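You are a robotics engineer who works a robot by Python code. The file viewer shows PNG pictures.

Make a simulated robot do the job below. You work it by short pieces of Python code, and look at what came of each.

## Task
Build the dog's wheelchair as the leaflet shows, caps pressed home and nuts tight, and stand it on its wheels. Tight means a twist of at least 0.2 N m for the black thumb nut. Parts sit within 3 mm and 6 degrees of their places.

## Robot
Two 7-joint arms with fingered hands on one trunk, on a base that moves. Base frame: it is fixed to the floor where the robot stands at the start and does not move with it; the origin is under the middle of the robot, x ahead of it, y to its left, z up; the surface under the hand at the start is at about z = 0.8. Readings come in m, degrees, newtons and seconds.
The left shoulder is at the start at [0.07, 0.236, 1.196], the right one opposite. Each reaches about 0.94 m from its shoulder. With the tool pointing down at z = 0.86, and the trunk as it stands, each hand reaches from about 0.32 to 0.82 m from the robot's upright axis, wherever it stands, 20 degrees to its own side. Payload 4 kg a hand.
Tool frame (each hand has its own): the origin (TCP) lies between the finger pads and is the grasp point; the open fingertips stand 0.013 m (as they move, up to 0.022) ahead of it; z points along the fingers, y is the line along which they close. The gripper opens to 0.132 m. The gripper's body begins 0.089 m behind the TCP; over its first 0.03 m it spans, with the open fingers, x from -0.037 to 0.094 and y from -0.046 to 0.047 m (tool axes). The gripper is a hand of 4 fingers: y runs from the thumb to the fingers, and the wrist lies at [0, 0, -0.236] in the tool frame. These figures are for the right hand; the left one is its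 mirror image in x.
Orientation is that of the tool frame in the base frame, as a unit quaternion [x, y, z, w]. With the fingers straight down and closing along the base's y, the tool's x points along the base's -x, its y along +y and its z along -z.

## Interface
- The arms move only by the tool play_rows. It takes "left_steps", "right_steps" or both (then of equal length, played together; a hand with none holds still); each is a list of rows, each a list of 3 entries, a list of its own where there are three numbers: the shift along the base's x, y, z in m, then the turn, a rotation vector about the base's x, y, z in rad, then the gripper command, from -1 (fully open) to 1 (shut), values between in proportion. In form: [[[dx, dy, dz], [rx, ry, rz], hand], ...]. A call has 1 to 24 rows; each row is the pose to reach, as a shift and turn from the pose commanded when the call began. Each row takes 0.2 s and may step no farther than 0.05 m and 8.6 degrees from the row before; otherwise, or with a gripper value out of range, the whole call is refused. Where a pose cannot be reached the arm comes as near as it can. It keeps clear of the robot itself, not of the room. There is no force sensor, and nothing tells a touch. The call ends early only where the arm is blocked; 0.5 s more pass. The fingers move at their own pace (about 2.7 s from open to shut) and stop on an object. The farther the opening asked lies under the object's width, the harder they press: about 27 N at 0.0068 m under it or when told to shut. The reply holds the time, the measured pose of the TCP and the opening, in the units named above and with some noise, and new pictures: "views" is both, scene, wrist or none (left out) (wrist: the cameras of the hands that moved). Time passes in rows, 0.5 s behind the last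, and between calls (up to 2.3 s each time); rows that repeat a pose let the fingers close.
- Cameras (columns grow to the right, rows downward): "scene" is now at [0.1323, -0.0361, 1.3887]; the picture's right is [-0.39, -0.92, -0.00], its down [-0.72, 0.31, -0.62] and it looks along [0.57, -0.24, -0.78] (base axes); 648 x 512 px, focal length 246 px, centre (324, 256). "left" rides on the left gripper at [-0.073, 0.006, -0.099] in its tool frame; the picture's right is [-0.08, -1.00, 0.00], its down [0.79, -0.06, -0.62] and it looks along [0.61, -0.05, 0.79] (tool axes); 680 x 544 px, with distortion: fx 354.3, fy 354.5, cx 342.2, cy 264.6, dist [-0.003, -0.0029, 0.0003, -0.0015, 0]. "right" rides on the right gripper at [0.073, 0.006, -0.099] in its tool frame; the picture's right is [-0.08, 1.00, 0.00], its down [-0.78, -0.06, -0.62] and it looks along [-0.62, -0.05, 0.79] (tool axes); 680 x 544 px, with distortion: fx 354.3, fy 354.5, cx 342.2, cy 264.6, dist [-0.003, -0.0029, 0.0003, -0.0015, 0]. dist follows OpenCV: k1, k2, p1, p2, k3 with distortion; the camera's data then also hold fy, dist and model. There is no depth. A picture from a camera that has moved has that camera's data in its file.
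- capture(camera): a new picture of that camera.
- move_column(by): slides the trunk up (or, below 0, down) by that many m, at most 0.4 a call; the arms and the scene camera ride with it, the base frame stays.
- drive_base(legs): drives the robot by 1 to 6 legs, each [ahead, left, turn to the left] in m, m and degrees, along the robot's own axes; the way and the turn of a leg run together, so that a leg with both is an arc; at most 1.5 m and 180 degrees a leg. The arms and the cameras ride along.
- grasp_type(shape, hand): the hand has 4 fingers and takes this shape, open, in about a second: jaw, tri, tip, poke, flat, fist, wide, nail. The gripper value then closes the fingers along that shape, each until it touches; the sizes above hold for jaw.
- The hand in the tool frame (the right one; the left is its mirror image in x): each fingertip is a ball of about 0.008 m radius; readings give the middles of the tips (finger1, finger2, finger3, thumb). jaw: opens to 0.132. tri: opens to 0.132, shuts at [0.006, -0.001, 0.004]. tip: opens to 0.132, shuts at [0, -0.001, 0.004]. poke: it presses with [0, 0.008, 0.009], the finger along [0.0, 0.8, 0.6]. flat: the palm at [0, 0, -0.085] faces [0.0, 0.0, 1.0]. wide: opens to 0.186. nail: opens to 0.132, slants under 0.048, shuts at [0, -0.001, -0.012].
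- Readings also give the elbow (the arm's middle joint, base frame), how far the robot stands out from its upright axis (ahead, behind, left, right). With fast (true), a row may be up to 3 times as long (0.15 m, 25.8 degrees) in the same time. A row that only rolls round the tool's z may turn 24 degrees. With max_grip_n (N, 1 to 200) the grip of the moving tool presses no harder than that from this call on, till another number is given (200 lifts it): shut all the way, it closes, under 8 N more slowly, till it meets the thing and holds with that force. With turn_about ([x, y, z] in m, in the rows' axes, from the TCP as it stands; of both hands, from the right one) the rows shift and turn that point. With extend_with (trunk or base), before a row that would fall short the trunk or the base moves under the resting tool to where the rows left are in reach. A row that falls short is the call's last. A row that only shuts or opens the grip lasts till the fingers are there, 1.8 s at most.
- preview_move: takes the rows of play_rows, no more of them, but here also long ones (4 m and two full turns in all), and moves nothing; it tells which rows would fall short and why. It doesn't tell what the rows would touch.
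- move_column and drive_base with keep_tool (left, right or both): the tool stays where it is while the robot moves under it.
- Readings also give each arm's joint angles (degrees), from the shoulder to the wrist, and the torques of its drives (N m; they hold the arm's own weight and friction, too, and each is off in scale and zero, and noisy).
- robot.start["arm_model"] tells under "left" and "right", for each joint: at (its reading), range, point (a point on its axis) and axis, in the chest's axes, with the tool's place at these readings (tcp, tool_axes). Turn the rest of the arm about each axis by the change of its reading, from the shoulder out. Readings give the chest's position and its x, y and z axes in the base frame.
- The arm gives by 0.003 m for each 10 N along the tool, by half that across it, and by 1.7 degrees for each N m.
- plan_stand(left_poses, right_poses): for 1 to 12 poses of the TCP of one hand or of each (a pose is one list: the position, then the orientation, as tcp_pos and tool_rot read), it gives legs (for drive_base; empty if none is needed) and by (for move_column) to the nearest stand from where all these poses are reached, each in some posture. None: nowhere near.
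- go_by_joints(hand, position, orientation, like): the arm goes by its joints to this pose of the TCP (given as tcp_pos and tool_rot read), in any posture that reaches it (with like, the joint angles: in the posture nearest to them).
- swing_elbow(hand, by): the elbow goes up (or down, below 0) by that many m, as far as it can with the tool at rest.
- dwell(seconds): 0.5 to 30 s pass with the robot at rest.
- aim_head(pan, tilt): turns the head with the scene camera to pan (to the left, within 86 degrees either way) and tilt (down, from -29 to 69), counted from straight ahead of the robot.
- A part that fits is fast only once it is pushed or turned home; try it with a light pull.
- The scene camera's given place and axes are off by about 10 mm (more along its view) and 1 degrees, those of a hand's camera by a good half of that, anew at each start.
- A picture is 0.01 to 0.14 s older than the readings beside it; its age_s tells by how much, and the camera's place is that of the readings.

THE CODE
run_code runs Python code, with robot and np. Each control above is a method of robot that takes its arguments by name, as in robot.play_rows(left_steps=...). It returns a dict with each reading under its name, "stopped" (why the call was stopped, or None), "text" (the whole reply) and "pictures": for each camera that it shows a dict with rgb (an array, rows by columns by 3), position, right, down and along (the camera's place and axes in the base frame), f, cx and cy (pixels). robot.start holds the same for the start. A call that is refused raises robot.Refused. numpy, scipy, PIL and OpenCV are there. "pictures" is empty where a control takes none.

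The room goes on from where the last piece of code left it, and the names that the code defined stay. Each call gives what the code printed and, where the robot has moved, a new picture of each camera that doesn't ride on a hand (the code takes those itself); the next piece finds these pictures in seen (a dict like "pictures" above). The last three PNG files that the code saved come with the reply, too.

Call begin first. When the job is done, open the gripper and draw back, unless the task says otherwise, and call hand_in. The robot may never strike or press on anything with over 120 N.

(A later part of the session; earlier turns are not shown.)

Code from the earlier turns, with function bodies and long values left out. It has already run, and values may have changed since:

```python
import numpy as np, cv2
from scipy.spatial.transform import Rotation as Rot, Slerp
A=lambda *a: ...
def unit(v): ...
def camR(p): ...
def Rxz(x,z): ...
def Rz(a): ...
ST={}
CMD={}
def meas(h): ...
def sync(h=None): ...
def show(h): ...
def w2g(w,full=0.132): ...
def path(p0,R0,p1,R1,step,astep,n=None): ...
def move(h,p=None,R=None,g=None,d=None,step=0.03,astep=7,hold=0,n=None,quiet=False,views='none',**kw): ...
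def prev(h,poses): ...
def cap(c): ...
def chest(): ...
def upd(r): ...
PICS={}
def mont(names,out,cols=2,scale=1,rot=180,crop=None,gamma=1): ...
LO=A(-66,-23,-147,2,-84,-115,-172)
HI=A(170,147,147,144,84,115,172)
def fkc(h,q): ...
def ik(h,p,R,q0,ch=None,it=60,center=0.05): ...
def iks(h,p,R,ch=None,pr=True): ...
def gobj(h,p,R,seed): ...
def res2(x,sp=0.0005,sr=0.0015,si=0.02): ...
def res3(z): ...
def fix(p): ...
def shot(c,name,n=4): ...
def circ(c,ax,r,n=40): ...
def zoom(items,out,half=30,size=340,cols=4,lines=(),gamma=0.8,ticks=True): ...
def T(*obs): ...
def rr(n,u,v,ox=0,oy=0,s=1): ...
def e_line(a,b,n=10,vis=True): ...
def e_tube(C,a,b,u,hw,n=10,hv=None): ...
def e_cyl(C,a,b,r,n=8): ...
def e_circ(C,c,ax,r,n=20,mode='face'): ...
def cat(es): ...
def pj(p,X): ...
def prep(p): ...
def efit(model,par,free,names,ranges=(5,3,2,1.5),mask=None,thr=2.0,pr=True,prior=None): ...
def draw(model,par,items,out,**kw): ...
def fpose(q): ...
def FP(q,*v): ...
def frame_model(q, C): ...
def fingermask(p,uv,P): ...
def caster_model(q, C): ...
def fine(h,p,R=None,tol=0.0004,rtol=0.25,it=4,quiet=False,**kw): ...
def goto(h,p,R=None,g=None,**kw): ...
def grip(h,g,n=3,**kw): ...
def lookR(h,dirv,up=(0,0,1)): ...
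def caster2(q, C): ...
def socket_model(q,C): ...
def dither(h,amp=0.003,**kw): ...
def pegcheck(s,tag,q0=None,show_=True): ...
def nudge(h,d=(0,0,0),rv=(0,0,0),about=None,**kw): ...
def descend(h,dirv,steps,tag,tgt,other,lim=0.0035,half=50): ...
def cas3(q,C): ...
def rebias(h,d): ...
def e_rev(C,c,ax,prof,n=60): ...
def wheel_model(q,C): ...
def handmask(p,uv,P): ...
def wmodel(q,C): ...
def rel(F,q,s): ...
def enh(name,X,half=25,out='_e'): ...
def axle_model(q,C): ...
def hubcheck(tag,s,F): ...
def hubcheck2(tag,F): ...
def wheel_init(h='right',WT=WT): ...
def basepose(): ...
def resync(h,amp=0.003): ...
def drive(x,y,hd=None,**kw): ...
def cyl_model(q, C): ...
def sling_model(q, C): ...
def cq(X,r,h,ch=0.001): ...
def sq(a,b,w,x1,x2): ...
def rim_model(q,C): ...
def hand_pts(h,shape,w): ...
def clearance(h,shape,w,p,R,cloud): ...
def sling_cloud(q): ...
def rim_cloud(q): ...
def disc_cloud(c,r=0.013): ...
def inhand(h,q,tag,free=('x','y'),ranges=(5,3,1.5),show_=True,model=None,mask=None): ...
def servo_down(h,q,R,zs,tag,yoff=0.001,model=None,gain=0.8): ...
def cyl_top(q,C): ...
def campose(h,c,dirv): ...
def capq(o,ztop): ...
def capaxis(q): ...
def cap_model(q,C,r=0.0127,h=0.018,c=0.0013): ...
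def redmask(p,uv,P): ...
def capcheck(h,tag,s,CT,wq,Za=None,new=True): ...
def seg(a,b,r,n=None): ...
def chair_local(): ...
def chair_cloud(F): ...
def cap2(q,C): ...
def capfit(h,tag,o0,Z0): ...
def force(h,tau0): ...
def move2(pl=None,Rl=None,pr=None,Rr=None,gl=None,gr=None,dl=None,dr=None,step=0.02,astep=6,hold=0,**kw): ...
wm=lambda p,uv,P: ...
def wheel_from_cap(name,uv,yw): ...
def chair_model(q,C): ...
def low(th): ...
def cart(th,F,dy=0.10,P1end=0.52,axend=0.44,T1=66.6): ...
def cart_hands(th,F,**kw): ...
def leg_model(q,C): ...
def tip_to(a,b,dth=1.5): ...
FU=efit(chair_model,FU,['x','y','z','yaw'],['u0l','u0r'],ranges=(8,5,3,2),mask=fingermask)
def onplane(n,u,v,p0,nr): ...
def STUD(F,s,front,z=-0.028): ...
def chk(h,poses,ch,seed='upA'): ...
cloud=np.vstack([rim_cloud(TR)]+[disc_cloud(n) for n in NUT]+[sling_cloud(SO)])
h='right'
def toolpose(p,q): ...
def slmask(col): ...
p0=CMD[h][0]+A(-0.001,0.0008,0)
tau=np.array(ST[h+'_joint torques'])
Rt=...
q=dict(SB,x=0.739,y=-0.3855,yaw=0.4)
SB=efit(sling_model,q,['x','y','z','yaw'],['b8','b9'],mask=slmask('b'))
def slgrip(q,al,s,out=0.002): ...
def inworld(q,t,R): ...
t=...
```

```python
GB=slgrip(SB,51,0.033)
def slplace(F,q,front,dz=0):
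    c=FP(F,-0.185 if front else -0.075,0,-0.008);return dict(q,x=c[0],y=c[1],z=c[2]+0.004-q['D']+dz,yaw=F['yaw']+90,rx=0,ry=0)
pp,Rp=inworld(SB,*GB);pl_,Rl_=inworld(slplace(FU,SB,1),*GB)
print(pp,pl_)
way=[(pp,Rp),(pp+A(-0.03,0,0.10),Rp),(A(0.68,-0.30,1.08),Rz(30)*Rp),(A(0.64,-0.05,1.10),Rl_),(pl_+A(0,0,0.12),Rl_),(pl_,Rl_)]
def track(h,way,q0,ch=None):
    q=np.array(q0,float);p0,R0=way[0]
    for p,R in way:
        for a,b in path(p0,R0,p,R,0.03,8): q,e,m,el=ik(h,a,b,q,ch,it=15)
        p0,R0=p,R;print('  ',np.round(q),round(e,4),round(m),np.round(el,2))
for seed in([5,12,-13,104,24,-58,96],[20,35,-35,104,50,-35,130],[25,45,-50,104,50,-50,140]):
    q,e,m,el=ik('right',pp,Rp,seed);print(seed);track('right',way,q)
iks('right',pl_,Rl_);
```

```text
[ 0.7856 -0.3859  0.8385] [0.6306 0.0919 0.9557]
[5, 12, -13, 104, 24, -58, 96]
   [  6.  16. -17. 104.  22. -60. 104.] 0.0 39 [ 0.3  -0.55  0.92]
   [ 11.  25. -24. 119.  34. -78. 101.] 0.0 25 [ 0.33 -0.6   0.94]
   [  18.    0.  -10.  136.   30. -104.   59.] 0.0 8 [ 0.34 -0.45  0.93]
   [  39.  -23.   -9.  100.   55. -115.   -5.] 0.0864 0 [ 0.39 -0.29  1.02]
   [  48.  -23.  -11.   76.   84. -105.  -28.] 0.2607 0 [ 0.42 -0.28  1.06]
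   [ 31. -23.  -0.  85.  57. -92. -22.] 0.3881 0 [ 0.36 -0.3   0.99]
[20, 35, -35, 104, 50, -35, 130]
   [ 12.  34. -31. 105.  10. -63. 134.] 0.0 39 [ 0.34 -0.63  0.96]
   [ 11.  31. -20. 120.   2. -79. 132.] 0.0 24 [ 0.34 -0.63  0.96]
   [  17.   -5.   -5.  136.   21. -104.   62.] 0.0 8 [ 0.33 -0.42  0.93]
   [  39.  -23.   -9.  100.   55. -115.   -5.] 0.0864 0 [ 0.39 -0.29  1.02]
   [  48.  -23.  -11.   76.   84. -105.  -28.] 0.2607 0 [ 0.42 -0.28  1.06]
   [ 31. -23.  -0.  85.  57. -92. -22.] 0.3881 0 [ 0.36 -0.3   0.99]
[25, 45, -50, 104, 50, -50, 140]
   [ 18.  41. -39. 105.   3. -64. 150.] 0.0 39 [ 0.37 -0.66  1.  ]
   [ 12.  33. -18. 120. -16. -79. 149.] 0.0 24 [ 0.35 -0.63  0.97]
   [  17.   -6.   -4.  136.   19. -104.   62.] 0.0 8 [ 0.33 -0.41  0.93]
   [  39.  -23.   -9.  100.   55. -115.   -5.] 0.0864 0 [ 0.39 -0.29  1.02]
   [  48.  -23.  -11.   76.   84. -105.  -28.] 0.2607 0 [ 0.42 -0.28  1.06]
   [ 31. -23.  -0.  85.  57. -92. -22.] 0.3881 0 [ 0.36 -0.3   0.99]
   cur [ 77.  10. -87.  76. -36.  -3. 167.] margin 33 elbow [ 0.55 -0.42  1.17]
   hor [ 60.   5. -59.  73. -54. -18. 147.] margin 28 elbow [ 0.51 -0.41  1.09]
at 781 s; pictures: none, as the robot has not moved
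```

```python
def ik7(h,p,R,q0,q7,ch=None,it=60):
    c,C=chest() if ch is None else ch
    pt=C@(np.array(p)-c);Rt=C@R.as_matrix();q=np.array(q0,float);q[6]=q7
    for k in range(it):
        pp_,T_,pts,axs=fkc(h,q)
        e=np.r_[pt-pp_,0.3*Rot.from_matrix(Rt@T_.T).as_rotvec()]
        J=np.vstack([np.cross(axs,pp_-pts).T,0.3*axs.T])[:,:6]
        dq=J.T@np.linalg.solve(J@J.T+1e-4*np.eye(6),e);m=np.abs(dq).max()
        if m>0.3: dq*=0.3/m
        q[:6]=np.clip(q[:6]+np.degrees(dq),LO[:6],HI[:6])
    return q,np.linalg.norm(e),np.minimum(q-LO,HI-q).min(),c+C.T@pts[3]
way=[(pp,Rp),(pp+A(-0.02,0,0.10),Rp),(A(0.76,-0.28,1.05),Rz(30)*Rp),(A(0.72,-0.10,1.09),Rz(60)*Rp),(pl_+A(0,0,0.12),Rl_),(pl_,Rl_)]
for q7 in(140,150,158):
    q=A(18,41,-39,105,3,-64,150);print(q7)
    for p,R in way:
        q,e,m,el=ik7('right',p,R,q,q7);print('  ',np.round(q),round(e,4),round(m),np.round(el,2))
```

```text
140
   [ 14.  36. -34. 105.   8. -64. 140.] 0.0 32 [ 0.35 -0.65  0.97]
   [ 12.  31. -18. 118.  -8. -78. 140.] 0.0 26 [ 0.34 -0.62  0.96]
   [  14.  147.  147.   58.  -84. -115.  140.] 1.3775 0 [ 0.13 -0.68  1.52]
   [ -66.  147.  147.   96.  -84. -115.  140.] 1.0185 0 [ 0.51 -0.59  1.4 ]
   [ -66.  147.  147.  101.  -84. -115.  140.] 1.1819 0 [ 0.51 -0.59  1.4 ]
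   [ -66.  147.  147.  120.  -84. -115.  140.] 1.2595 0 [ 0.51 -0.59  1.4 ]
150
   [ 18.  41. -39. 105.   3. -64. 150.] 0.0 22 [ 0.37 -0.66  0.99]
   [ 13.  32. -18. 118. -18. -78. 150.] 0.0 22 [ 0.35 -0.63  0.97]
   [  -8.  147.  147.   64.  -84. -115.  150.] 1.2918 0 [ 0.24 -0.66  1.55]
   [ -66.  147.  147.  104.  -84. -115.  150.] 1.0259 0 [ 0.51 -0.59  1.4 ]
   [ -66.  147.  147.  115.  -84. -115.  150.] 1.1813 0 [ 0.51 -0.59  1.4 ]
   [ -66.  147.  147.  144.  -84. -115.  150.] 1.2537 0 [ 0.51 -0.59  1.4 ]
158
   [ 22.  44. -44. 105.  -1. -64. 158.] 0.0 14 [ 0.38 -0.67  1.01]
   [ 15.  33. -18. 118. -26. -78. 158.] 0.0 14 [ 0.36 -0.64  0.97]
   [ 151.  147. -100.  138.  -57.   37.  158.] 0.5951 0 [ 0.14 -0.73  1.01]
   [ 170.  147. -147.  142.  -84.  -67.  158.] 0.5878 0 [ 0.24 -0.69  0.97]
   [ 170.  147. -147.  144.  -84.  -56.  158.] 0.7264 0 [ 0.24 -0.69  0.97]
   [ 170.  147. -147.  144.  -84.  -63.  158.] 0.7653 0 [ 0.24 -0.69  0.97]
at 781 s; pictures: none, as the robot has not moved
```

```python
c0,C0=chest()
def track7(h,way,q0,q7,ch):
    q=np.array(q0,float);p0,R0=way[0]
    for p,R in way:
        for a,b in path(p0,R0,p,R,0.02,5): q,e,m,el=ik7(h,a,b,q,q7,ch,it=12 if a is not way[0][0] else 60)
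        q,e,m,el=ik7(h,p,R,q,q7,ch,it=40)
        p0,R0=p,R;print('  ',np.round(q),round(e,4),round(m),np.round(el,2))
for dz in(0.10,0.19):
    ch=(c0+A(0,0,dz),C0)
    for q7 in(145,):
        print(dz,q7);track7('right',way,A(10,30,-39,90,3,-40,150),q7,ch)
    print('free');track('right',way,A(40,50,-70,90,-10,-45,-170),ch)
```

```text
0.1 145
   [ 17.  36. -48.  90.  16. -51. 145.] 0.0 27 [ 0.36 -0.64  1.08]
   [ 15.  41. -39. 108.   9. -65. 145.] 0.0 27 [ 0.36 -0.67  1.09]
   [ 18.  10.   2. 111. -63. -65. 145.] 0.0 21 [ 0.36 -0.51  1.03]
   [ 35.  -1.  -5.  95. -83. -57. 145.] 0.0 1 [ 0.43 -0.42  1.08]
   [ 59.   3. -51.  73. -59. -22. 145.] 0.0 25 [ 0.51 -0.4   1.18]
   [ 60.   6. -75.  65. -38.  -8. 145.] 0.0 27 [ 0.51 -0.41  1.18]
free
   [ 40.  46. -80.  91.   8. -55. 177.] 0.0 53 [ 0.44 -0.66  1.15]
   [  37.   53.  -66.  108.   -9.  -65. -177.] 0.0 36 [ 0.42 -0.7   1.17]
   [  46.   51.  -52.  113.  -44.  -46. -175.] 0.0 31 [ 0.46 -0.68  1.2 ]
   [ 60.  33. -59. 100. -51. -28. 173.] 0.0 33 [ 0.52 -0.58  1.21]
   [ 70.   8. -72.  76. -48. -10. 158.] 0.0 31 [ 0.54 -0.42  1.24]
   [ 61.   6. -78.  66. -36.  -6. 147.] 0.0 29 [ 0.51 -0.41  1.19]
0.19 145
   [ 18.  29. -51.  72.  20. -39. 145.] 0.0 27 [ 0.36 -0.6   1.14]
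   [ 16.  39. -50.  95.  19. -54. 145.] 0.0 27 [ 0.36 -0.65  1.17]
   [ 16.  33. -25. 106. -29. -49. 145.] 0.0 27 [ 0.36 -0.63  1.16]
   [ 36.  22. -37.  94. -50. -36. 145.] 0.0 27 [ 0.45 -0.54  1.19]
   [ 60.   6. -70.  68. -43. -11. 145.] 0.0 27 [ 0.51 -0.41  1.27]
   [ 59.   1. -89.  52. -25.   3. 145.] 0.0 24 [ 0.49 -0.38  1.26]
free
   [ 36.  37. -84.  72.  16. -45. 175.] 0.0 60 [ 0.43 -0.62  1.2 ]
   [ 36.  47. -76.  96.  11. -57. 172.] 0.0 48 [ 0.42 -0.67  1.23]
   [ 43.  51. -65. 106. -20. -42. 171.] 0.0 38 [ 0.44 -0.68  1.27]
   [ 54.  33. -66.  95. -37. -26. 162.] 0.0 47 [ 0.5  -0.58  1.27]
   [ 61.   7. -73.  69. -41.  -9. 147.] 0.0 30 [ 0.52 -0.42  1.28]
   [ 55.   0. -79.  50. -30.  -0. 136.] 0.0 23 [ 0.48 -0.38  1.24]
at 781 s; pictures: none, as the robot has not moved
```

```python
r=upd(robot.move_column(by=0.19));sync();print(ST['chest position'],ST['trunk travel left (down, up)'])
pre=pp+A(-0.03,0,0.14)
q,e,m,el=ik7('right',pre,Rp,A(16,39,-50,95,19,-54,145),140);print(q,e,m)
r=upd(robot.go_by_joints(hand='right',position=[float(x) for x in pre],orientation=[float(x) for x in Rp.as_quat()],like=[float(x) for x in q]));CMD['right']=(pre,Rp);show('right')
resync('right')
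shot(h,'b10',3)
zoom([('b10',(345,272),272)],'z1.png',size=600)
```

```text
[0.0882, -0.2738, 1.4358] [-0.915, 0.025]
[ 12.4629  39.2939 -43.0579 103.6019  18.3235 -59.5077 140.    ] 1.7942583511918273e-16 32.0
right p [ 0.756  -0.3853  0.9785] err mm [ 0.4  0.6 -0. ] rot err [-0.2  0.1  0.3] w 0.0634 q [13.0, 39.9, -43.9, 104.1, 18.5, -60.1, 140.2] stop None
resync right [-0.2 -0.1  0.8]
at 792 s; pictures: scene, z1.png
```

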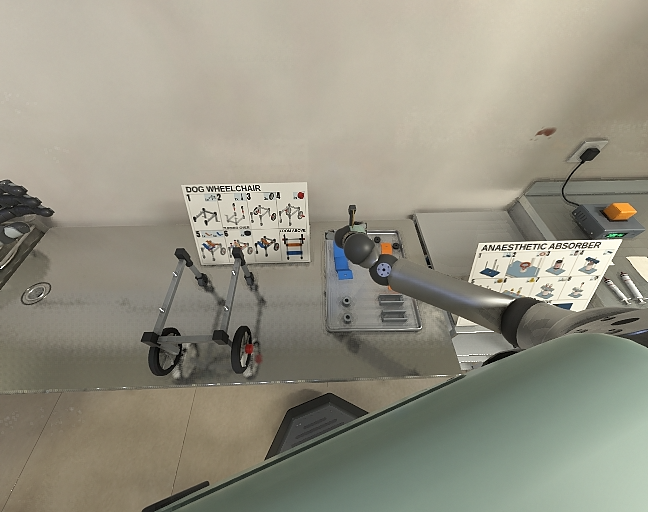

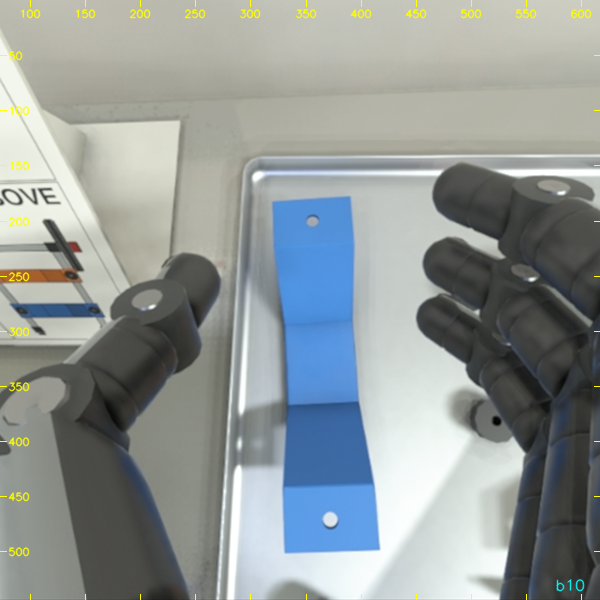

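```python
def relerr(n,q,G):
    """shift (world) that would bring the tool to the wanted grip pose G on model q, as seen in picture n"""
    pt,Rt=PICS[n]['tcp'];p,R=inworld(q,*G);return p-pt,(R*Rt.inv()).as_rotvec(degrees=True)
move(h,p=pp+A(-0.01,0,0.05),step=0.02,hold=2);shot(h,'b11',3)
q=efit(sling_model,SB,['x','y','z','yaw'],['b10','b11'],mask=slmask('b'))
move(h,p=pp+A(0,0,0.012),step=0.008,hold=2);shot(h,'b12',3)
q2=efit(sling_model,q,['x','y','z','yaw'],['b12'],mask=slmask('b'));print(relerr('b12',q2,GB),np.round(force(h,ST[h+'_joint torques'])))
draw(sling_model,q2,[('b11',(345,272),272),('b12',(345,272),272)],'z1.png',size=700)
```

```text
right p [ 0.7741 -0.387   0.8866] err mm [-1.5 -1.1 -1.9] rot err [0. 0. 0.] w 0.0634 q [14.3, 33.1, -47.2, 85.7, 20.2, -46.6, 141.1] stop None
n 144 mad px 0.37 {'x': 0.7392, 'y': -0.3844, 'z': 0.8093, 'yaw': -0.3007}
right p [ 0.7864 -0.386   0.8478] err mm [ 0.8 -0.1 -2.7] rot err [-0.1 -0.1 -0. ] w 0.0634 q [16.2, 29.3, -48.6, 75.7, 19.9, -40.4, 142.4] stop None
n 45 mad px 0.19 {'x': 0.7405, 'y': -0.3849, 'z': 0.808, 'yaw': -0.2075}
(array([ 0.0005, -0.0001, -0.0108]), array([ 0.0985, -0.0735, -0.4143])) [0. 0. 0.]
at 795 s; pictures: scene, z1.png
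```

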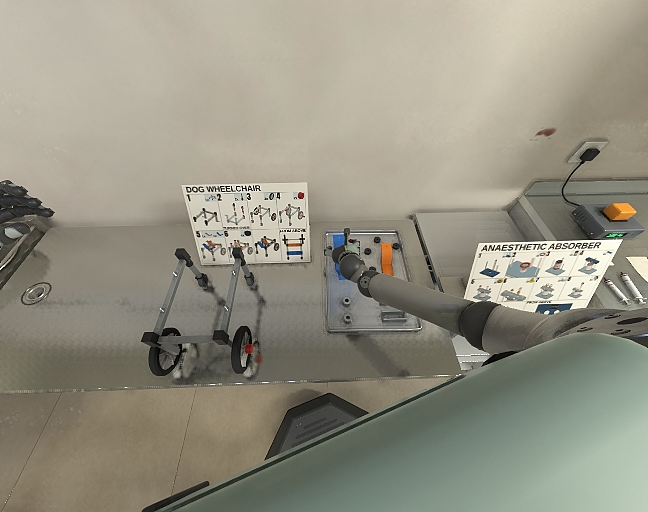

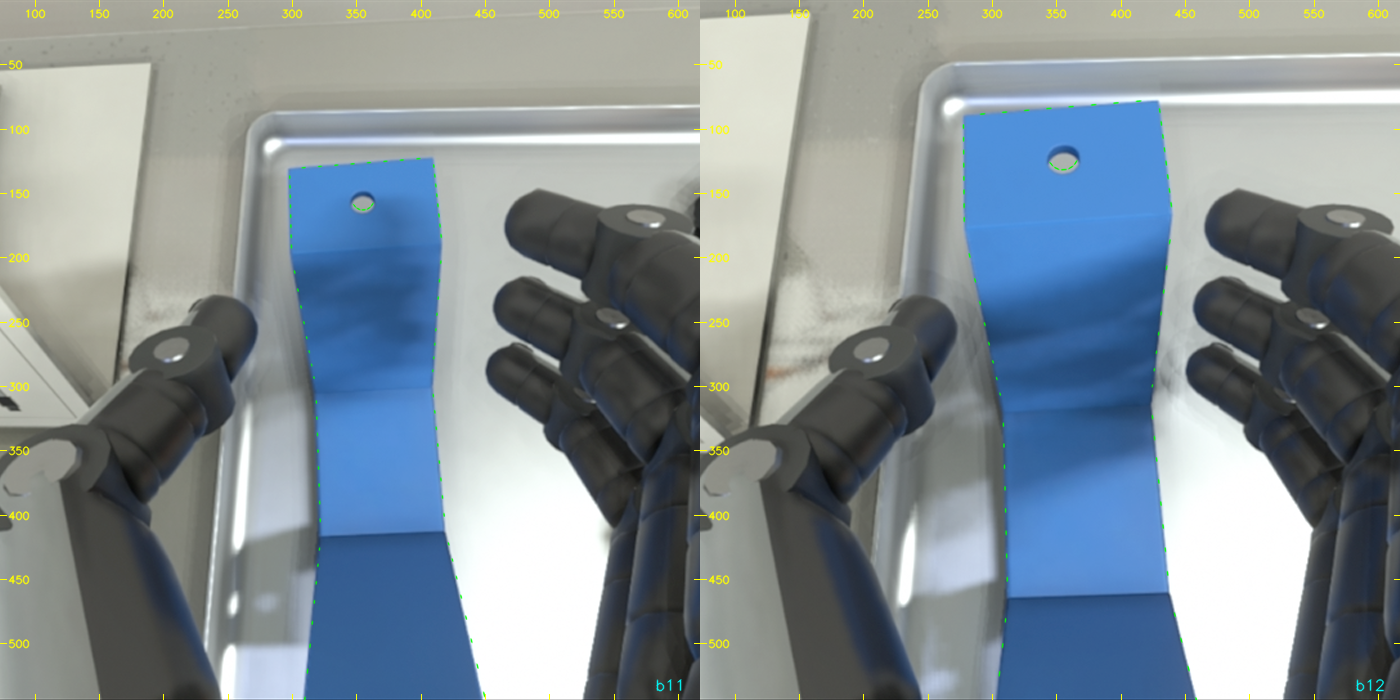

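```python
tau=np.array(ST[h+'_joint torques'])
nudge(h,d=A(0.0003,0,-0.0103),rv=(0,0,-0.4),step=0.004,hold=2);shot(h,'b13',3)
q2=efit(sling_model,q2,['x','y','z','yaw'],['b13'],mask=slmask('b'));e=relerr('b13',q2,GB);print(e,np.round(force(h,tau),1))
if np.linalg.norm(e[0])<0.002:
    grip(h,1,n=3,max_grip_n=12);shot(h,'b14',2)
    move(h,d=A(0,0,0.010),step=0.003,hold=2);print(ST[h+'_fingertips']);shot(h,'b15',2)
    q=dict(q2)
    for n in('b14','b15'):
        q=efit(sling_model,q,['x','y','z','yaw','rx','ry'],[n],ranges=(8,5,3,2),mask=slmask('b'));print(relerr(n,q,GB));q['z']+=0.009
    zoom([('b14',(345,272),272),('b15',(345,272),272)],'z1.png',size=700)
```

```text
right p [ 0.7851 -0.3841  0.8391] err mm [-0.8  1.8 -1.1] rot err [-0.1  0.  -0.2] w 0.0634 q [16.5, 27.9, -48.9, 73.1, 20.8, -39.3, 142.2] stop None
n 42 mad px 0.17 {'x': 0.7403, 'y': -0.3852, 'z': 0.8095, 'yaw': -0.1719}
(array([ 0.0016, -0.0022, -0.0006]), array([ 0.1078, -0.2261,  0.1334])) [ 1.2  0.7 -0.9]
at 796 s; pictures: scene
```

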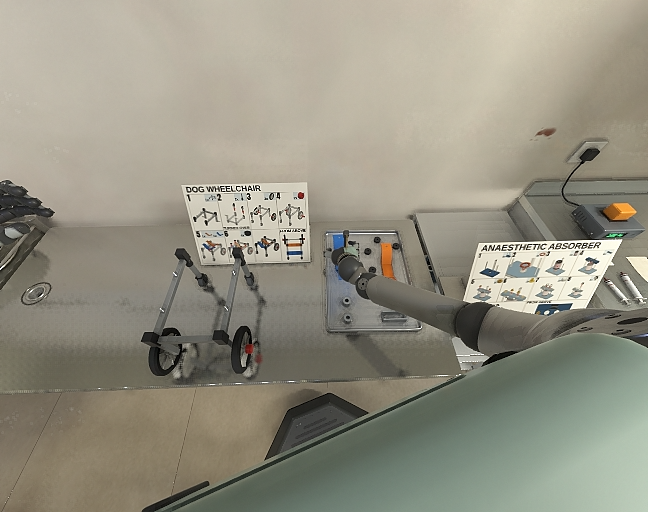

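```python
MOUNT={}
for c in('left','right'):
    ts=[];rs=[]
    for i in range(4):
        r=robot.capture(camera=c);p=r['pictures'][c]
        if c+'_tcp_pos' not in r: print(r.keys());break
        pt=A(*r[c+'_tcp_pos']);Rt=Rot.from_quat(r[c+'_tool_rot'])
        ts.append(Rt.inv().apply(A(*p['position'])-pt));rs.append(Rt.inv()*Rot.from_matrix(camR(p)))
    if ts:
        print(c,np.array(ts),[np.round(x.as_rotvec(degrees=True),2) for x in rs])
        MOUNT[c]=(np.mean(ts,0),Rot.concatenate(rs).mean())
```

```text
dict_keys(['stopped', 'text', 'taken', 'pictures'])
dict_keys(['stopped', 'text', 'taken', 'pictures'])
at 796 s; pictures: none, as the robot has not moved
```

```python
r=robot.capture(camera='right');print(r['text'],r['taken'],{k:v for k,v in r['pictures']['right'].items() if k!='rgb'})
r=robot.capture(camera='right');print({k:v for k,v in r['pictures']['right'].items() if k!='rgb'})
print(ST['right_tcp_pos'],ST['right_tool_rot'])
for c in('left','right'):
    ts=[];rs=[]
    for n,p in PICS.items():
        if p.get('cam')==c and 'raw' in p and 'tcp' in p:
            pt,Rt=p['tcp'];ts.append(Rt.inv().apply(p['raw'][0]-pt));rs.append(Rt.inv()*Rot.from_matrix(p['raw'][1]))
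    ts=np.array(ts);Rm=Rot.concatenate(rs).mean();dv=np.array([(x*Rm.inv()).as_rotvec(degrees=True) for x in rs])
    print(c,len(ts),np.median(ts,0),np.median(np.abs(ts-np.median(ts,0)),0),np.median(np.abs(dv),0),np.median(dv,0))
    MOUNT[c]=(np.median(ts,0),Rot.from_rotvec(np.median(dv,0),degrees=True)*Rm)
```

```text
taken  {'position': array([ 0.7557, -0.39  ,  0.9576]), 'right': array([-0.0537, -0.9968, -0.0581]), 'down': array([-0.9738,  0.0651, -0.2181]), 'along': array([ 0.2211,  0.0449, -0.9742]), 'f': 354.3, 'cx': 342.2, 'cy': 264.6, 'fy': 354.5, 'dist': array([-0.003 , -0.0029,  0.0003, -0.0015,  0.    ]), 'model': 'radial', 'age_s': 0.028}
{'position': array([ 0.7557, -0.39  ,  0.9576]), 'right': array([-0.0537, -0.9968, -0.0581]), 'down': array([-0.9738,  0.0651, -0.2181]), 'along': array([ 0.2211,  0.0449, -0.9742]), 'f': 354.3, 'cx': 342.2, 'cy': 264.6, 'fy': 354.5, 'dist': array([-0.003 , -0.0029,  0.0003, -0.0015,  0.    ]), 'model': 'radial', 'age_s': 0.028}
[0.7851, -0.3841, 0.8391] [0.904, -0.002, 0.429, 0.002]
left 77 [-0.0736  0.0061 -0.0989] [0.0006 0.0007 0.0007] [0.0927 0.0645 0.0474] [0.012  0.0039 0.0096]
right 108 [ 0.0733  0.0058 -0.0988] [0.0007 0.0006 0.0006] [0.0533 0.0536 0.0429] [-0.0012  0.0037  0.0031]
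at 796 s; pictures: none, as the robot has not moved
```

```python
def toolof(n):
    p=PICS[n];t,Rm=MOUNT[p['cam']];R=Rot.from_matrix(p['raw'][1])*Rm.inv();return p['raw'][0]-R.apply(t),R
def relerr(n,q,G):
    pt,Rt=toolof(n);p,R=inworld(q,*G);return p-pt,(R*Rt.inv()).as_rotvec(degrees=True)
e=relerr('b13',q2,GB);print(e)
if np.linalg.norm(e[0])>0.001:
    nudge(h,d=e[0],hold=2);shot(h,'b13',3)
    q2=efit(sling_model,q2,['x','y','z','yaw'],['b13'],mask=slmask('b'));e=relerr('b13',q2,GB);print(e,np.round(force(h,tau),1))
if np.linalg.norm(e[0])<0.0016:
    grip(h,1,n=3,max_grip_n=12);shot(h,'b14',2)
    move(h,d=A(0,0,0.010),step=0.003,hold=2);print(ST[h+'_fingertips']);shot(h,'b15',2)
    q=dict(q2)
    for n in('b14','b15'):
        q=efit(sling_model,q,['x','y','z','yaw','rx','ry'],[n],ranges=(8,5,3,2),mask=slmask('b'));print(relerr(n,q,GB));q['z']+=0.009
    zoom([('b14',(345,272),272),('b15',(345,272),272)],'z1.png',size=700)
```

```text
(array([ 0.0009, -0.0017,  0.0002]), array([ 0.1141, -0.2424,  0.0972]))
right p [ 0.7844 -0.3859  0.8373] err mm [-2.4  1.7 -3.1] rot err [-0.1  0.  -0.2] w 0.0634 q [16.4, 28.1, -48.7, 73.2, 20.5, -39.2, 142.3] stop None
n 42 mad px 0.14 {'x': 0.7399, 'y': -0.3854, 'z': 0.8094, 'yaw': -0.1621}
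(array([ 0.0004,  0.0004, -0.0002]), array([ 0.1442, -0.2552,  0.0956])) [ 1.1  0.8 -1.1]
grip right 0.0447 [[0.0229, 0.0314, 0.0055], [-0.0005, 0.0312, 0.0051], [-0.0232, 0.0307, 0.0049], [-0.0002, -0.0317, 0.0045]] [0.7843, -0.3858, 0.8372]
right p [ 0.7852 -0.3874  0.8491] err mm [-1.6  0.2 -1.3] rot err [-0.1 -0.1 -0.2] w 0.0445 q [16.0, 29.0, -48.0, 75.7, 20.3, -40.7, 141.7] stop None
[[0.0229, 0.0314, 0.0055], [-0.0005, 0.0312, 0.0051], [-0.0227, 0.031, 0.0063], [-0.0002, -0.0317, 0.0045]]
n 48 mad px 0.22 {'x': 0.74, 'y': -0.3867, 'z': 0.8082, 'yaw': -0.1962, 'rx': -0.0864, 'ry': -1.0144}
(array([-0.    , -0.001 , -0.0004]), array([ 0.0881, -1.2821,  0.0864]))
n 40 mad px 0.15 {'x': 0.7403, 'y': -0.3863, 'z': 0.8193, 'yaw': -0.1214, 'rx': 0.4713, 'ry': -0.9397}
(array([ 0.0002, -0.0008,  0.    ]), array([ 0.642 , -1.0565,  0.1925]))
at 800 s; pictures: scene, z1.png
```

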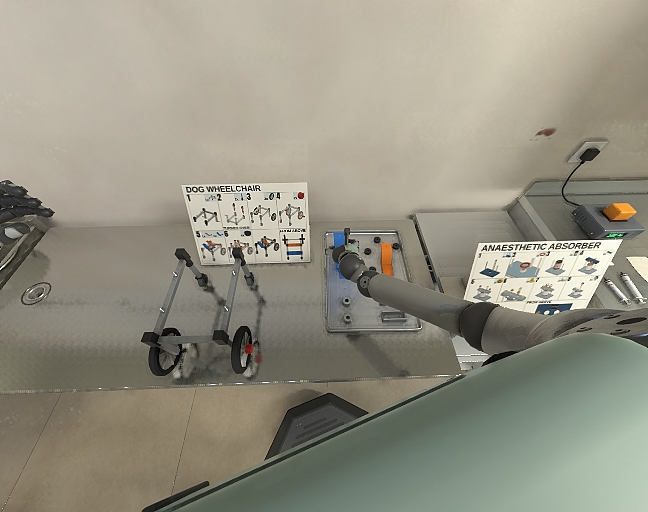

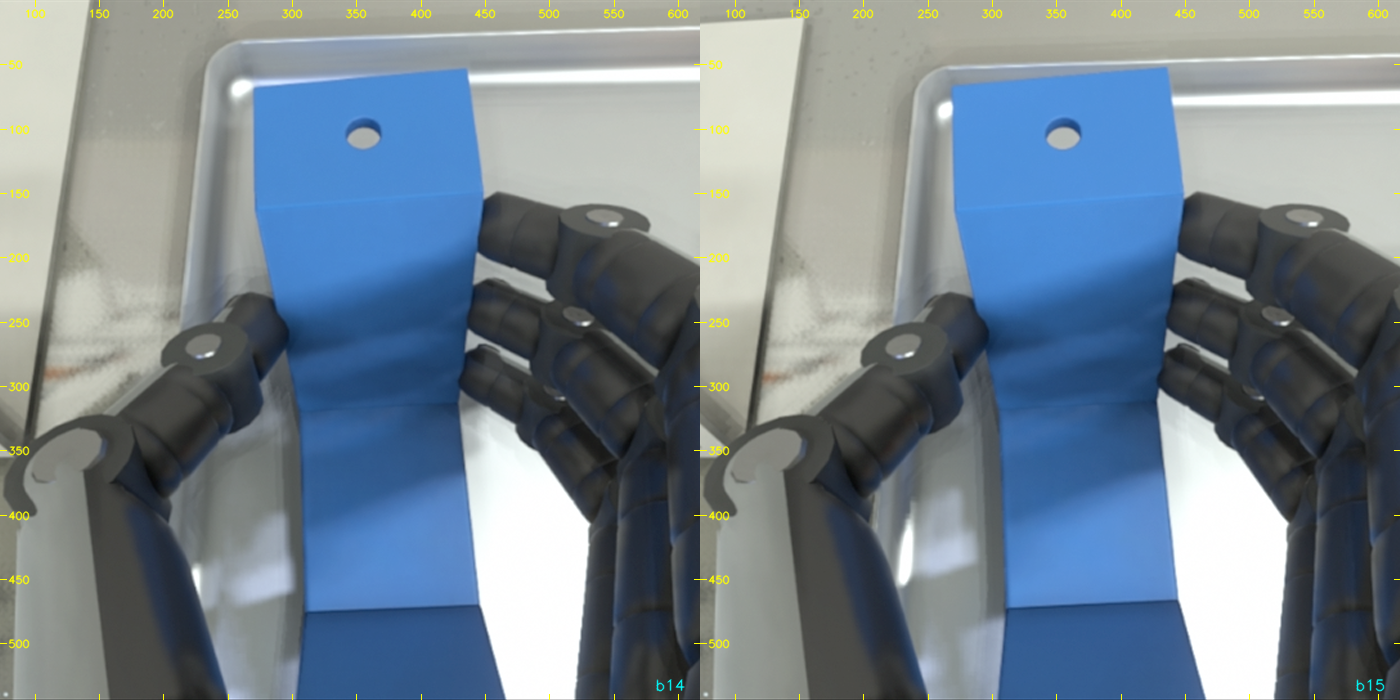

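```python
move(h,d=A(-0.01,0,0.10),step=0.015,hold=1)
tg=A(0.625,0.03,0.99)
for c in [A(0.40,0.19,1.12),A(0.38,0.12,1.13),A(0.42,0.24,1.12)]:
    p,R=campose('left',c,tg-c);print(c,p);iks('left',p,R)
print(ST['left_joint angles'],meas('left')[0])
wayb=[(A(0.76,-0.30,1.06),Rz(25)*Rp),(A(0.72,-0.12,1.11),Rz(58)*Rp),(pl_+A(0,0,0.14),Rl_),(pl_,Rl_)]
prev('right',wayb);
```

```text
right p [ 0.7776 -0.3884  0.9507] err mm [ 0.8 -0.8  0.3] rot err [-0.  -0.1 -0.3] w 0.0445 q [14.8, 36.9, -44.1, 96.3, 17.1, -55.7, 141.3] stop None
[0.4  0.19 1.12] [0.4898 0.1261 1.0651]
   cur [ 74.  75. -89. 117. -52.  -5. -17.] margin 27 elbow [0.12 0.32 1.4 ]
   upC [-49. 126.  13. 119. -16.   2.  -4.] margin 17 elbow [0.19 0.29 1.55]
   upB [111. -11. 134. 116.  69. -11.  26.] margin 12 elbow [0.42 0.01 1.54]
   hor [ 53.  74. -63. 117. -59.  -7. -20.] margin 25 elbow [0.11 0.31 1.37]
[0.38 0.12 1.13] [0.4806 0.083  1.0694]
   cur [ 77.  70. -91. 127. -58. -19.  10.] margin 17 elbow [0.15 0.31 1.4 ]
   nat [   2.   -2.    5.  128.   33. -115. -163.] margin 0 elbow [ 0.14 -0.03  1.09]
   upC [-52. 131.  20. 128. -24. -13.  20.] margin 14 elbow [0.22 0.27 1.56]
   upB [118. -21. 142. 127.  58. -19.  45.] margin 2 elbow [ 0.41 -0.05  1.57]
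[0.42 0.24 1.12] [0.4979 0.1603 1.0676]
   cur [ 76.  75. -90. 108. -54.   6. -33.] margin 30 elbow [0.12 0.32 1.41]
   upC [-49. 125.  11. 111. -15.  15. -17.] margin 17 elbow [0.19 0.29 1.54]
   upB [110.  -3. 133. 105.  72.  -2.  19.] margin 12 elbow [0.42 0.06 1.53]
   hor [ 59.  74. -68. 107. -60.   4. -36.] margin 24 elbow [0.12 0.32 1.38]
[76.2, 65.7, -74.3, 69.5, -68.6, 83.2, 111.9] [0.5362 0.1641 1.3302]
every row is in reach
right fingertips at the last pose, as now bent (base frame): [[0.663, 0.108, 0.97], [0.662, 0.094, 0.952], [0.661, 0.08, 0.933], [0.599, 0.097, 0.952]]
at 802 s; pictures: scene
```

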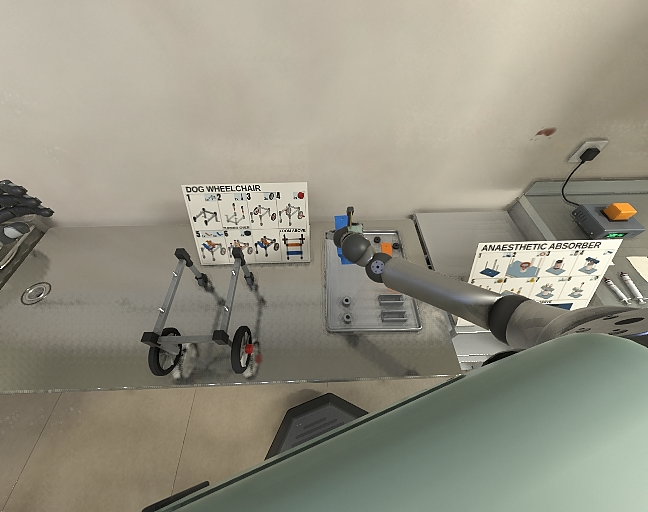

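```python
c=A(0.39,0.19,1.13);pL,RL=campose('left',c,tg-c)
grip('left',-1,n=6)
gobj('left',pL+A(0,0,0.10),RL,[74,75,-89,117,-52,-5,-17])
move('left',p=pL,step=0.02,hold=1);resync('left')
shot('left','c0l',3)
for p,R in wayb[:2]+[(pl_+A(0,0,0.14),Rl_)]:
    move(h,p=p,R=R,step=0.02,astep=4)
move(h,p=pl_+A(0,0,0.08),step=0.015,hold=2)
shot('left','c1l',3);shot('right','c1r',3)
mont(['c0l','c1l'],'z1.png');zoom([('c1r',(345,272),272)],'z2.png',size=700)
```

```text
grip left 0.1321 [[-0.0225, 0.0738, 0.005], [-0.0003, 0.0738, 0.0062], [0.0233, 0.0732, 0.0048], [0.0007, -0.0752, 0.0048]] [0.5362, 0.1634, 1.3299]
ik [ 95.  78. -92. 124. -66.   4.  -6.] 0.0 18
[]
left p [0.481  0.1289 1.1734] err mm [0.7 0.4 0.2] rot err [ 0.1 -0.1 -0.3] w 0.1321 q [92.6, 78.3, -89.3, 123.9, -66.2, 3.3, -7.1] stop None
left p [0.4798 0.1288 1.0731] err mm [-0.5  0.3 -0.1] rot err [ 0.1 -0.1 -0.3] w 0.1321 q [79.8, 76.7, -94.8, 119.3, -52.1, -5.3, -15.6] stop None
resync left [-0.3  1.1 -0.6]
right p [ 0.7603 -0.3005  1.06  ] err mm [ 0.3 -0.5  0. ] rot err [-0.   0.1 -0.2] w 0.0455 q [16.4, 36.9, -27.8, 109.2, -26.7, -52.7, 150.7] stop None
right p [ 0.7177 -0.1189  1.1076] err mm [-2.3  1.1 -2.4] rot err [ 0.1  0.2 -0.3] w 0.0455 q [34.2, 22.8, -32.4, 98.4, -54.5, -39.6, 149.1] stop None
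right p [0.6328 0.091  1.0939] err mm [ 2.2 -0.9 -1.8] rot err [ 0.1  0.2 -0.3] w 0.0455 q [48.8, -0.1, -45.7, 67.8, -55.1, -25.9, 130.4] stop None
right p [0.6311 0.0909 1.0354] err mm [ 0.5 -1.  -0.3] rot err [ 0.1  0.2 -0.3] w 0.0455 q [45.5, -0.6, -48.0, 61.9, -48.6, -22.3, 122.6] stop None
at 823 s; pictures: scene, z1.png, z2.png
```

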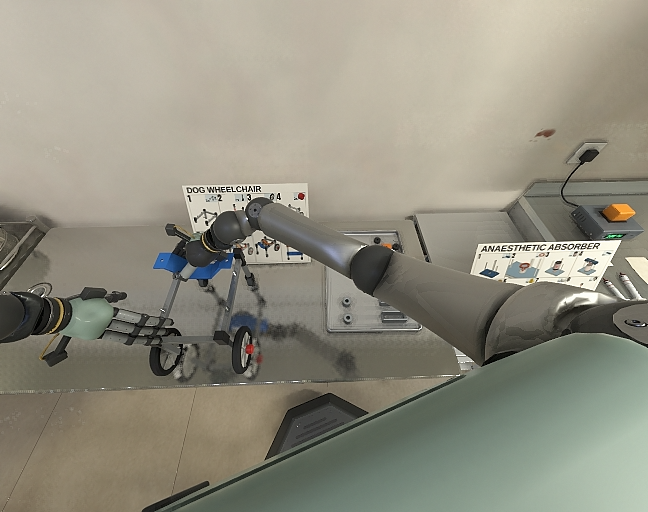

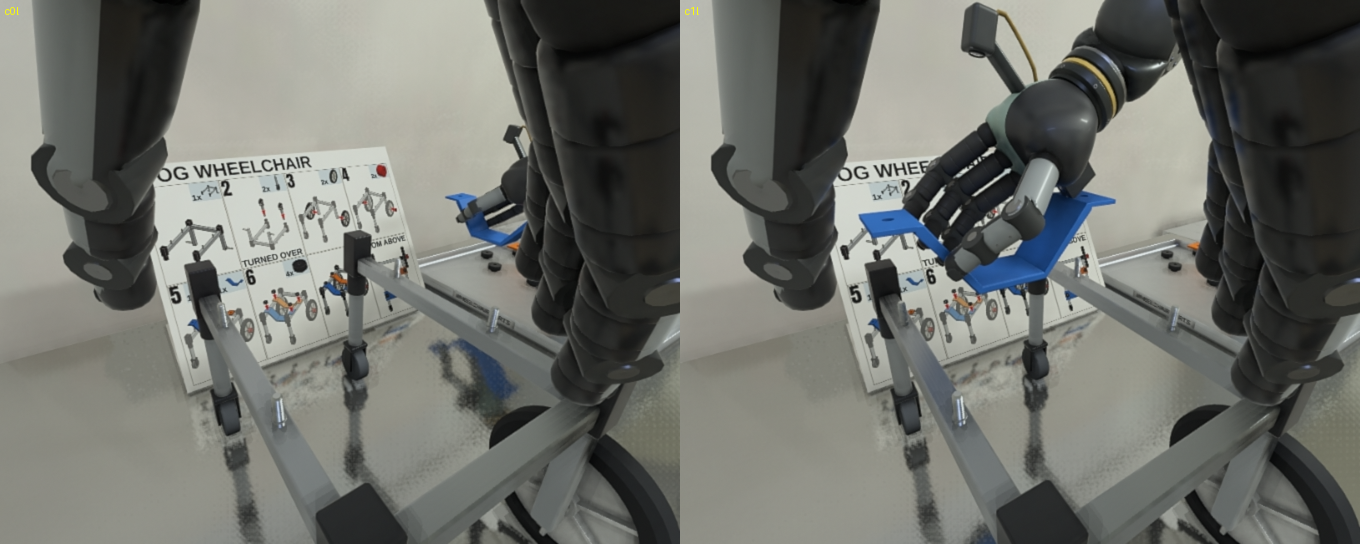

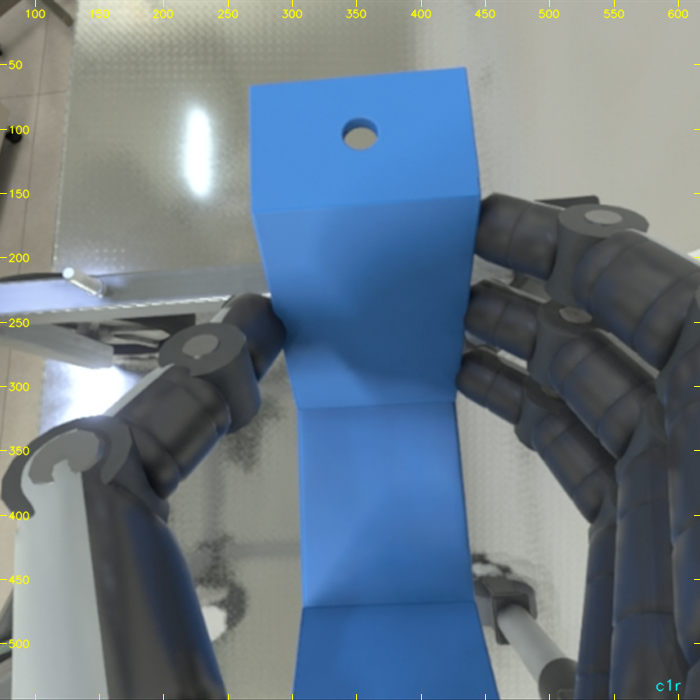

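```python
def stud_edges(q,C,which=((1,1),(1,0),(-1,1),(-1,0))):
    o,M=fpose(q);es=[]
    for s,f in which:
        x=q.get('xf',-0.185) if f else q.get('xr',-0.075)
        es+=e_cyl(C,o+M@A(x,s*0.085,-0.0135),o+M@A(x,s*0.085,-0.0265),0.0025,6)
    return es
def block_edges(q,C):
    o,M=fpose(q);es=[];L=0.2555;b=q.get('b',0.0108)
    for x in(0,-L):
        for s in(1,-1):
            c=A(x,s*0.085,0);cl=M.T@(C-o)-c
            # two silhouette uprights
            cs=[A(i*b,j*b,0) for i in(1,-1) for j in(1,-1)]
            ang=[np.cross((k-cl)[:2],(-cl)[:2])/np.linalg.norm((k-cl)[:2]) for k in cs]
            for k in(cs[int(np.argmax(ang))],cs[int(np.argmin(ang))]):
                es.append(e_line(o+M@(c+k*0.965+A(0,0,-0.031)),o+M@(c+k*0.965+A(0,0,-0.011)),5))
    return es
def top_model(q,C): return chair_model(q,C)+stud_edges(q,C)+block_edges(q,C)
def bigmask(p,uv,P):
    ok=fingermask(p,uv,P);u,v=uv.T
    if p['cam']=='left': ok&=~((u<190)&(v>130))
    return ok
F5=efit(top_model,FU,['x','y','z','yaw'],['c0l'],ranges=(5,3,2),mask=bigmask)
F5b=efit(top_model,FU,['x','y','z','yaw'],['c0l','u0l','u0r'],ranges=(4,3,2),mask=bigmask)
draw(top_model,F5,[('c0l',(340,200),200)],'z1.png',size=1000)
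SB.update(w=0.025,t=0.004,rh=0.004,xh=0.085,x3=0.10)
qb=slplace(FU,SB,1,0.08)
qb=efit(sling_model,qb,['x','y','z','yaw','rx','ry'],['c1r','c1l'],ranges=(8,5,3,2),mask=slmask('b'))
draw(sling_model,qb,[('c1l',FP(qb,0.085,0,0.054),45),('c1l',FP(qb,-0.085,0,0.054),45),('c1l',FP(qb,0,0,0.03),150)],'z2.png',size=520)
```

```text
n 192 mad px 0.41 {'x': 0.4425, 'y': 0.0573, 'z': 0.97, 'yaw': -3.7623}
n 583 mad px 0.64 {'x': 0.4423, 'y': 0.0573, 'z': 0.9697, 'yaw': -3.6304}
n 116 mad px 0.37 {'x': 0.627, 'y': 0.0451, 'z': 1.0053, 'yaw': 86.0901, 'rx': 0.5761, 'ry': -1.6062}
at 823 s; pictures: z1.png, z2.png
```

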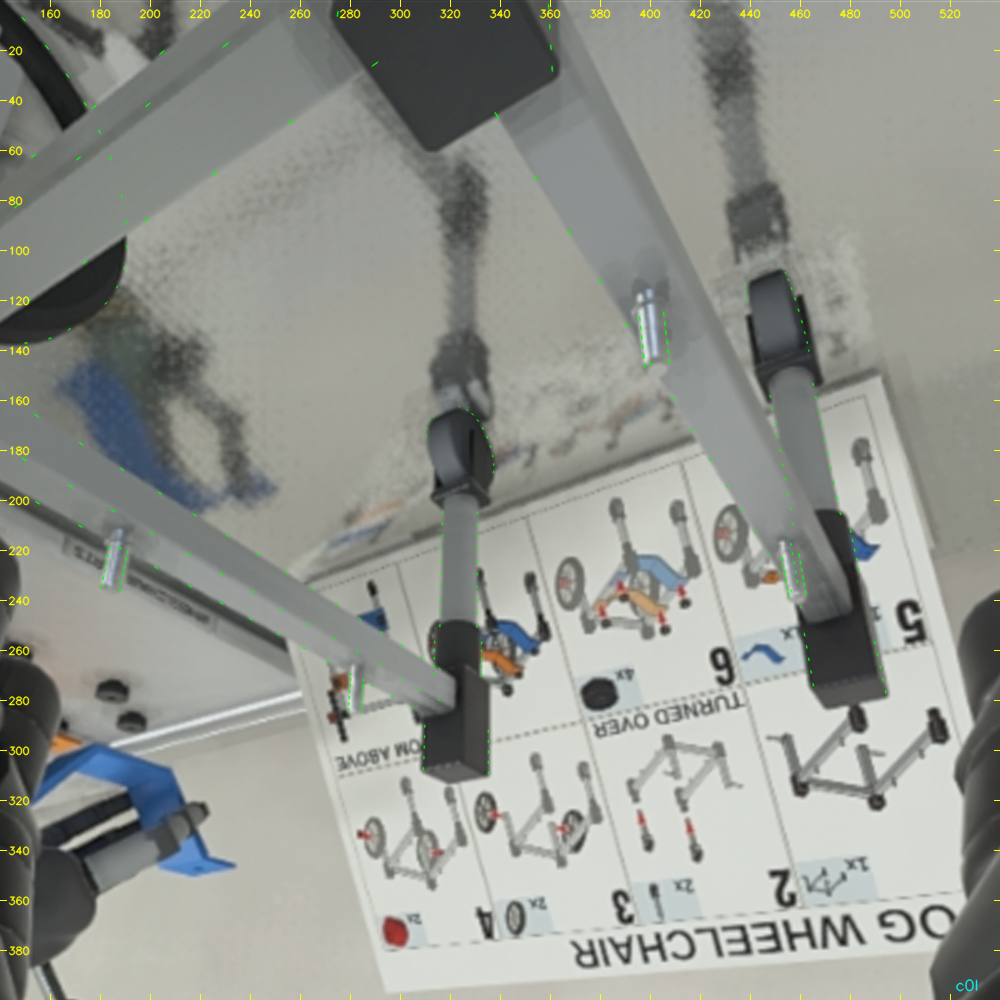

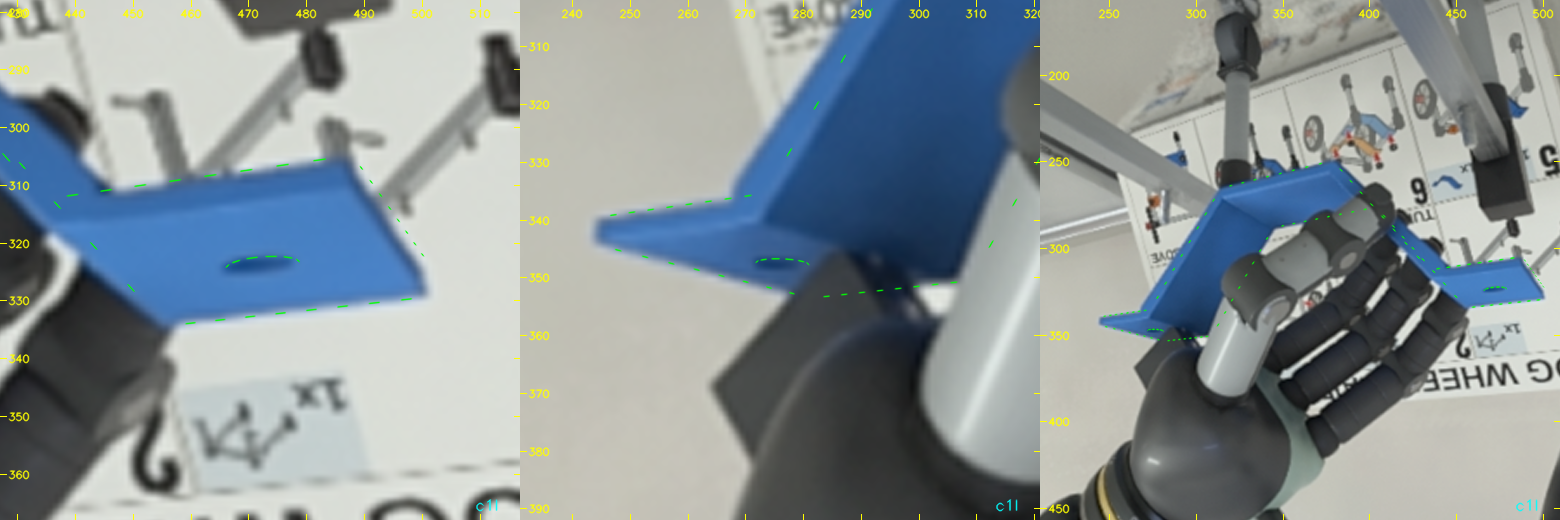

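```python
tg2=FP(qb,-0.06,0,0.054)
c=A(0.385,0.03,1.135);p,R=campose('left',c,tg2-c);print(p);iks('left',p,R)
print(clearance('left','jaw',0.132,p,R,chair_cloud(F5)))
mont(['c1l'],'z1.png',cols=1,scale=5,crop=(220,300,380,430))
```

```text
[0.4993 0.0078 1.095 ]
   cur [ 71.  62. -87. 135. -57. -39.  29.] margin 9 elbow [0.19 0.3  1.38]
   nat [  -4.    4.  -16.  136.   48. -100. -149.] margin 8 elbow [ 0.1  -0.01  1.09]
   upC [-59. 138.  29. 136. -22. -35.  38.] margin 7 elbow [0.27 0.25 1.55]
(np.float64(0.06864028139689424), array([-0.023,  0.074,  0.005]), array([ 0.4438, -0.0409,  1.003 ]))
at 823 s; pictures: z1.png
```

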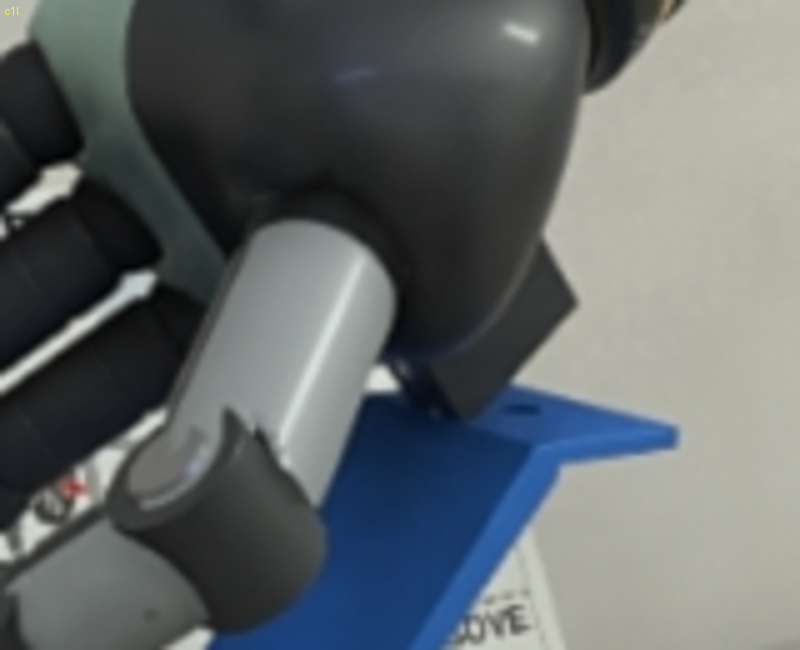

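```python
c=A(0.385,0.06,1.135);p,R=campose('left',c,tg2-c)
move('left',p=p,R=R,step=0.02,astep=5,hold=2);shot('left','c2l',3)
qb2=efit(sling_model,qb,['x','y','z','yaw','rx','ry'],['c1r','c1l','c2l'],ranges=(4,3,2),mask=slmask('b'))
zoom([('c2l',FP(qb,-0.07,0,0.06),60),('c1l',FP(qb,-0.07,0,0.06),60)],'z1.png',size=750,gamma=0.6,lines=[np.array([FP(qb2,-0.085,0,0.054),FP(qb2,-0.085,0,0.070)])])
```

```text
left p [0.4977 0.0212 1.0967] err mm [ 1.4 -3.2  0.7] rot err [-0.2  0.1  0.1] w 0.1321 q [76.5, 68.1, -94.8, 134.5, -46.5, -31.4, 14.0] stop None
n 161 mad px 0.57 {'x': 0.627, 'y': 0.0451, 'z': 1.0055, 'yaw': 86.2503, 'rx': 0.781, 'ry': -1.539}
at 825 s; pictures: scene, z1.png
```

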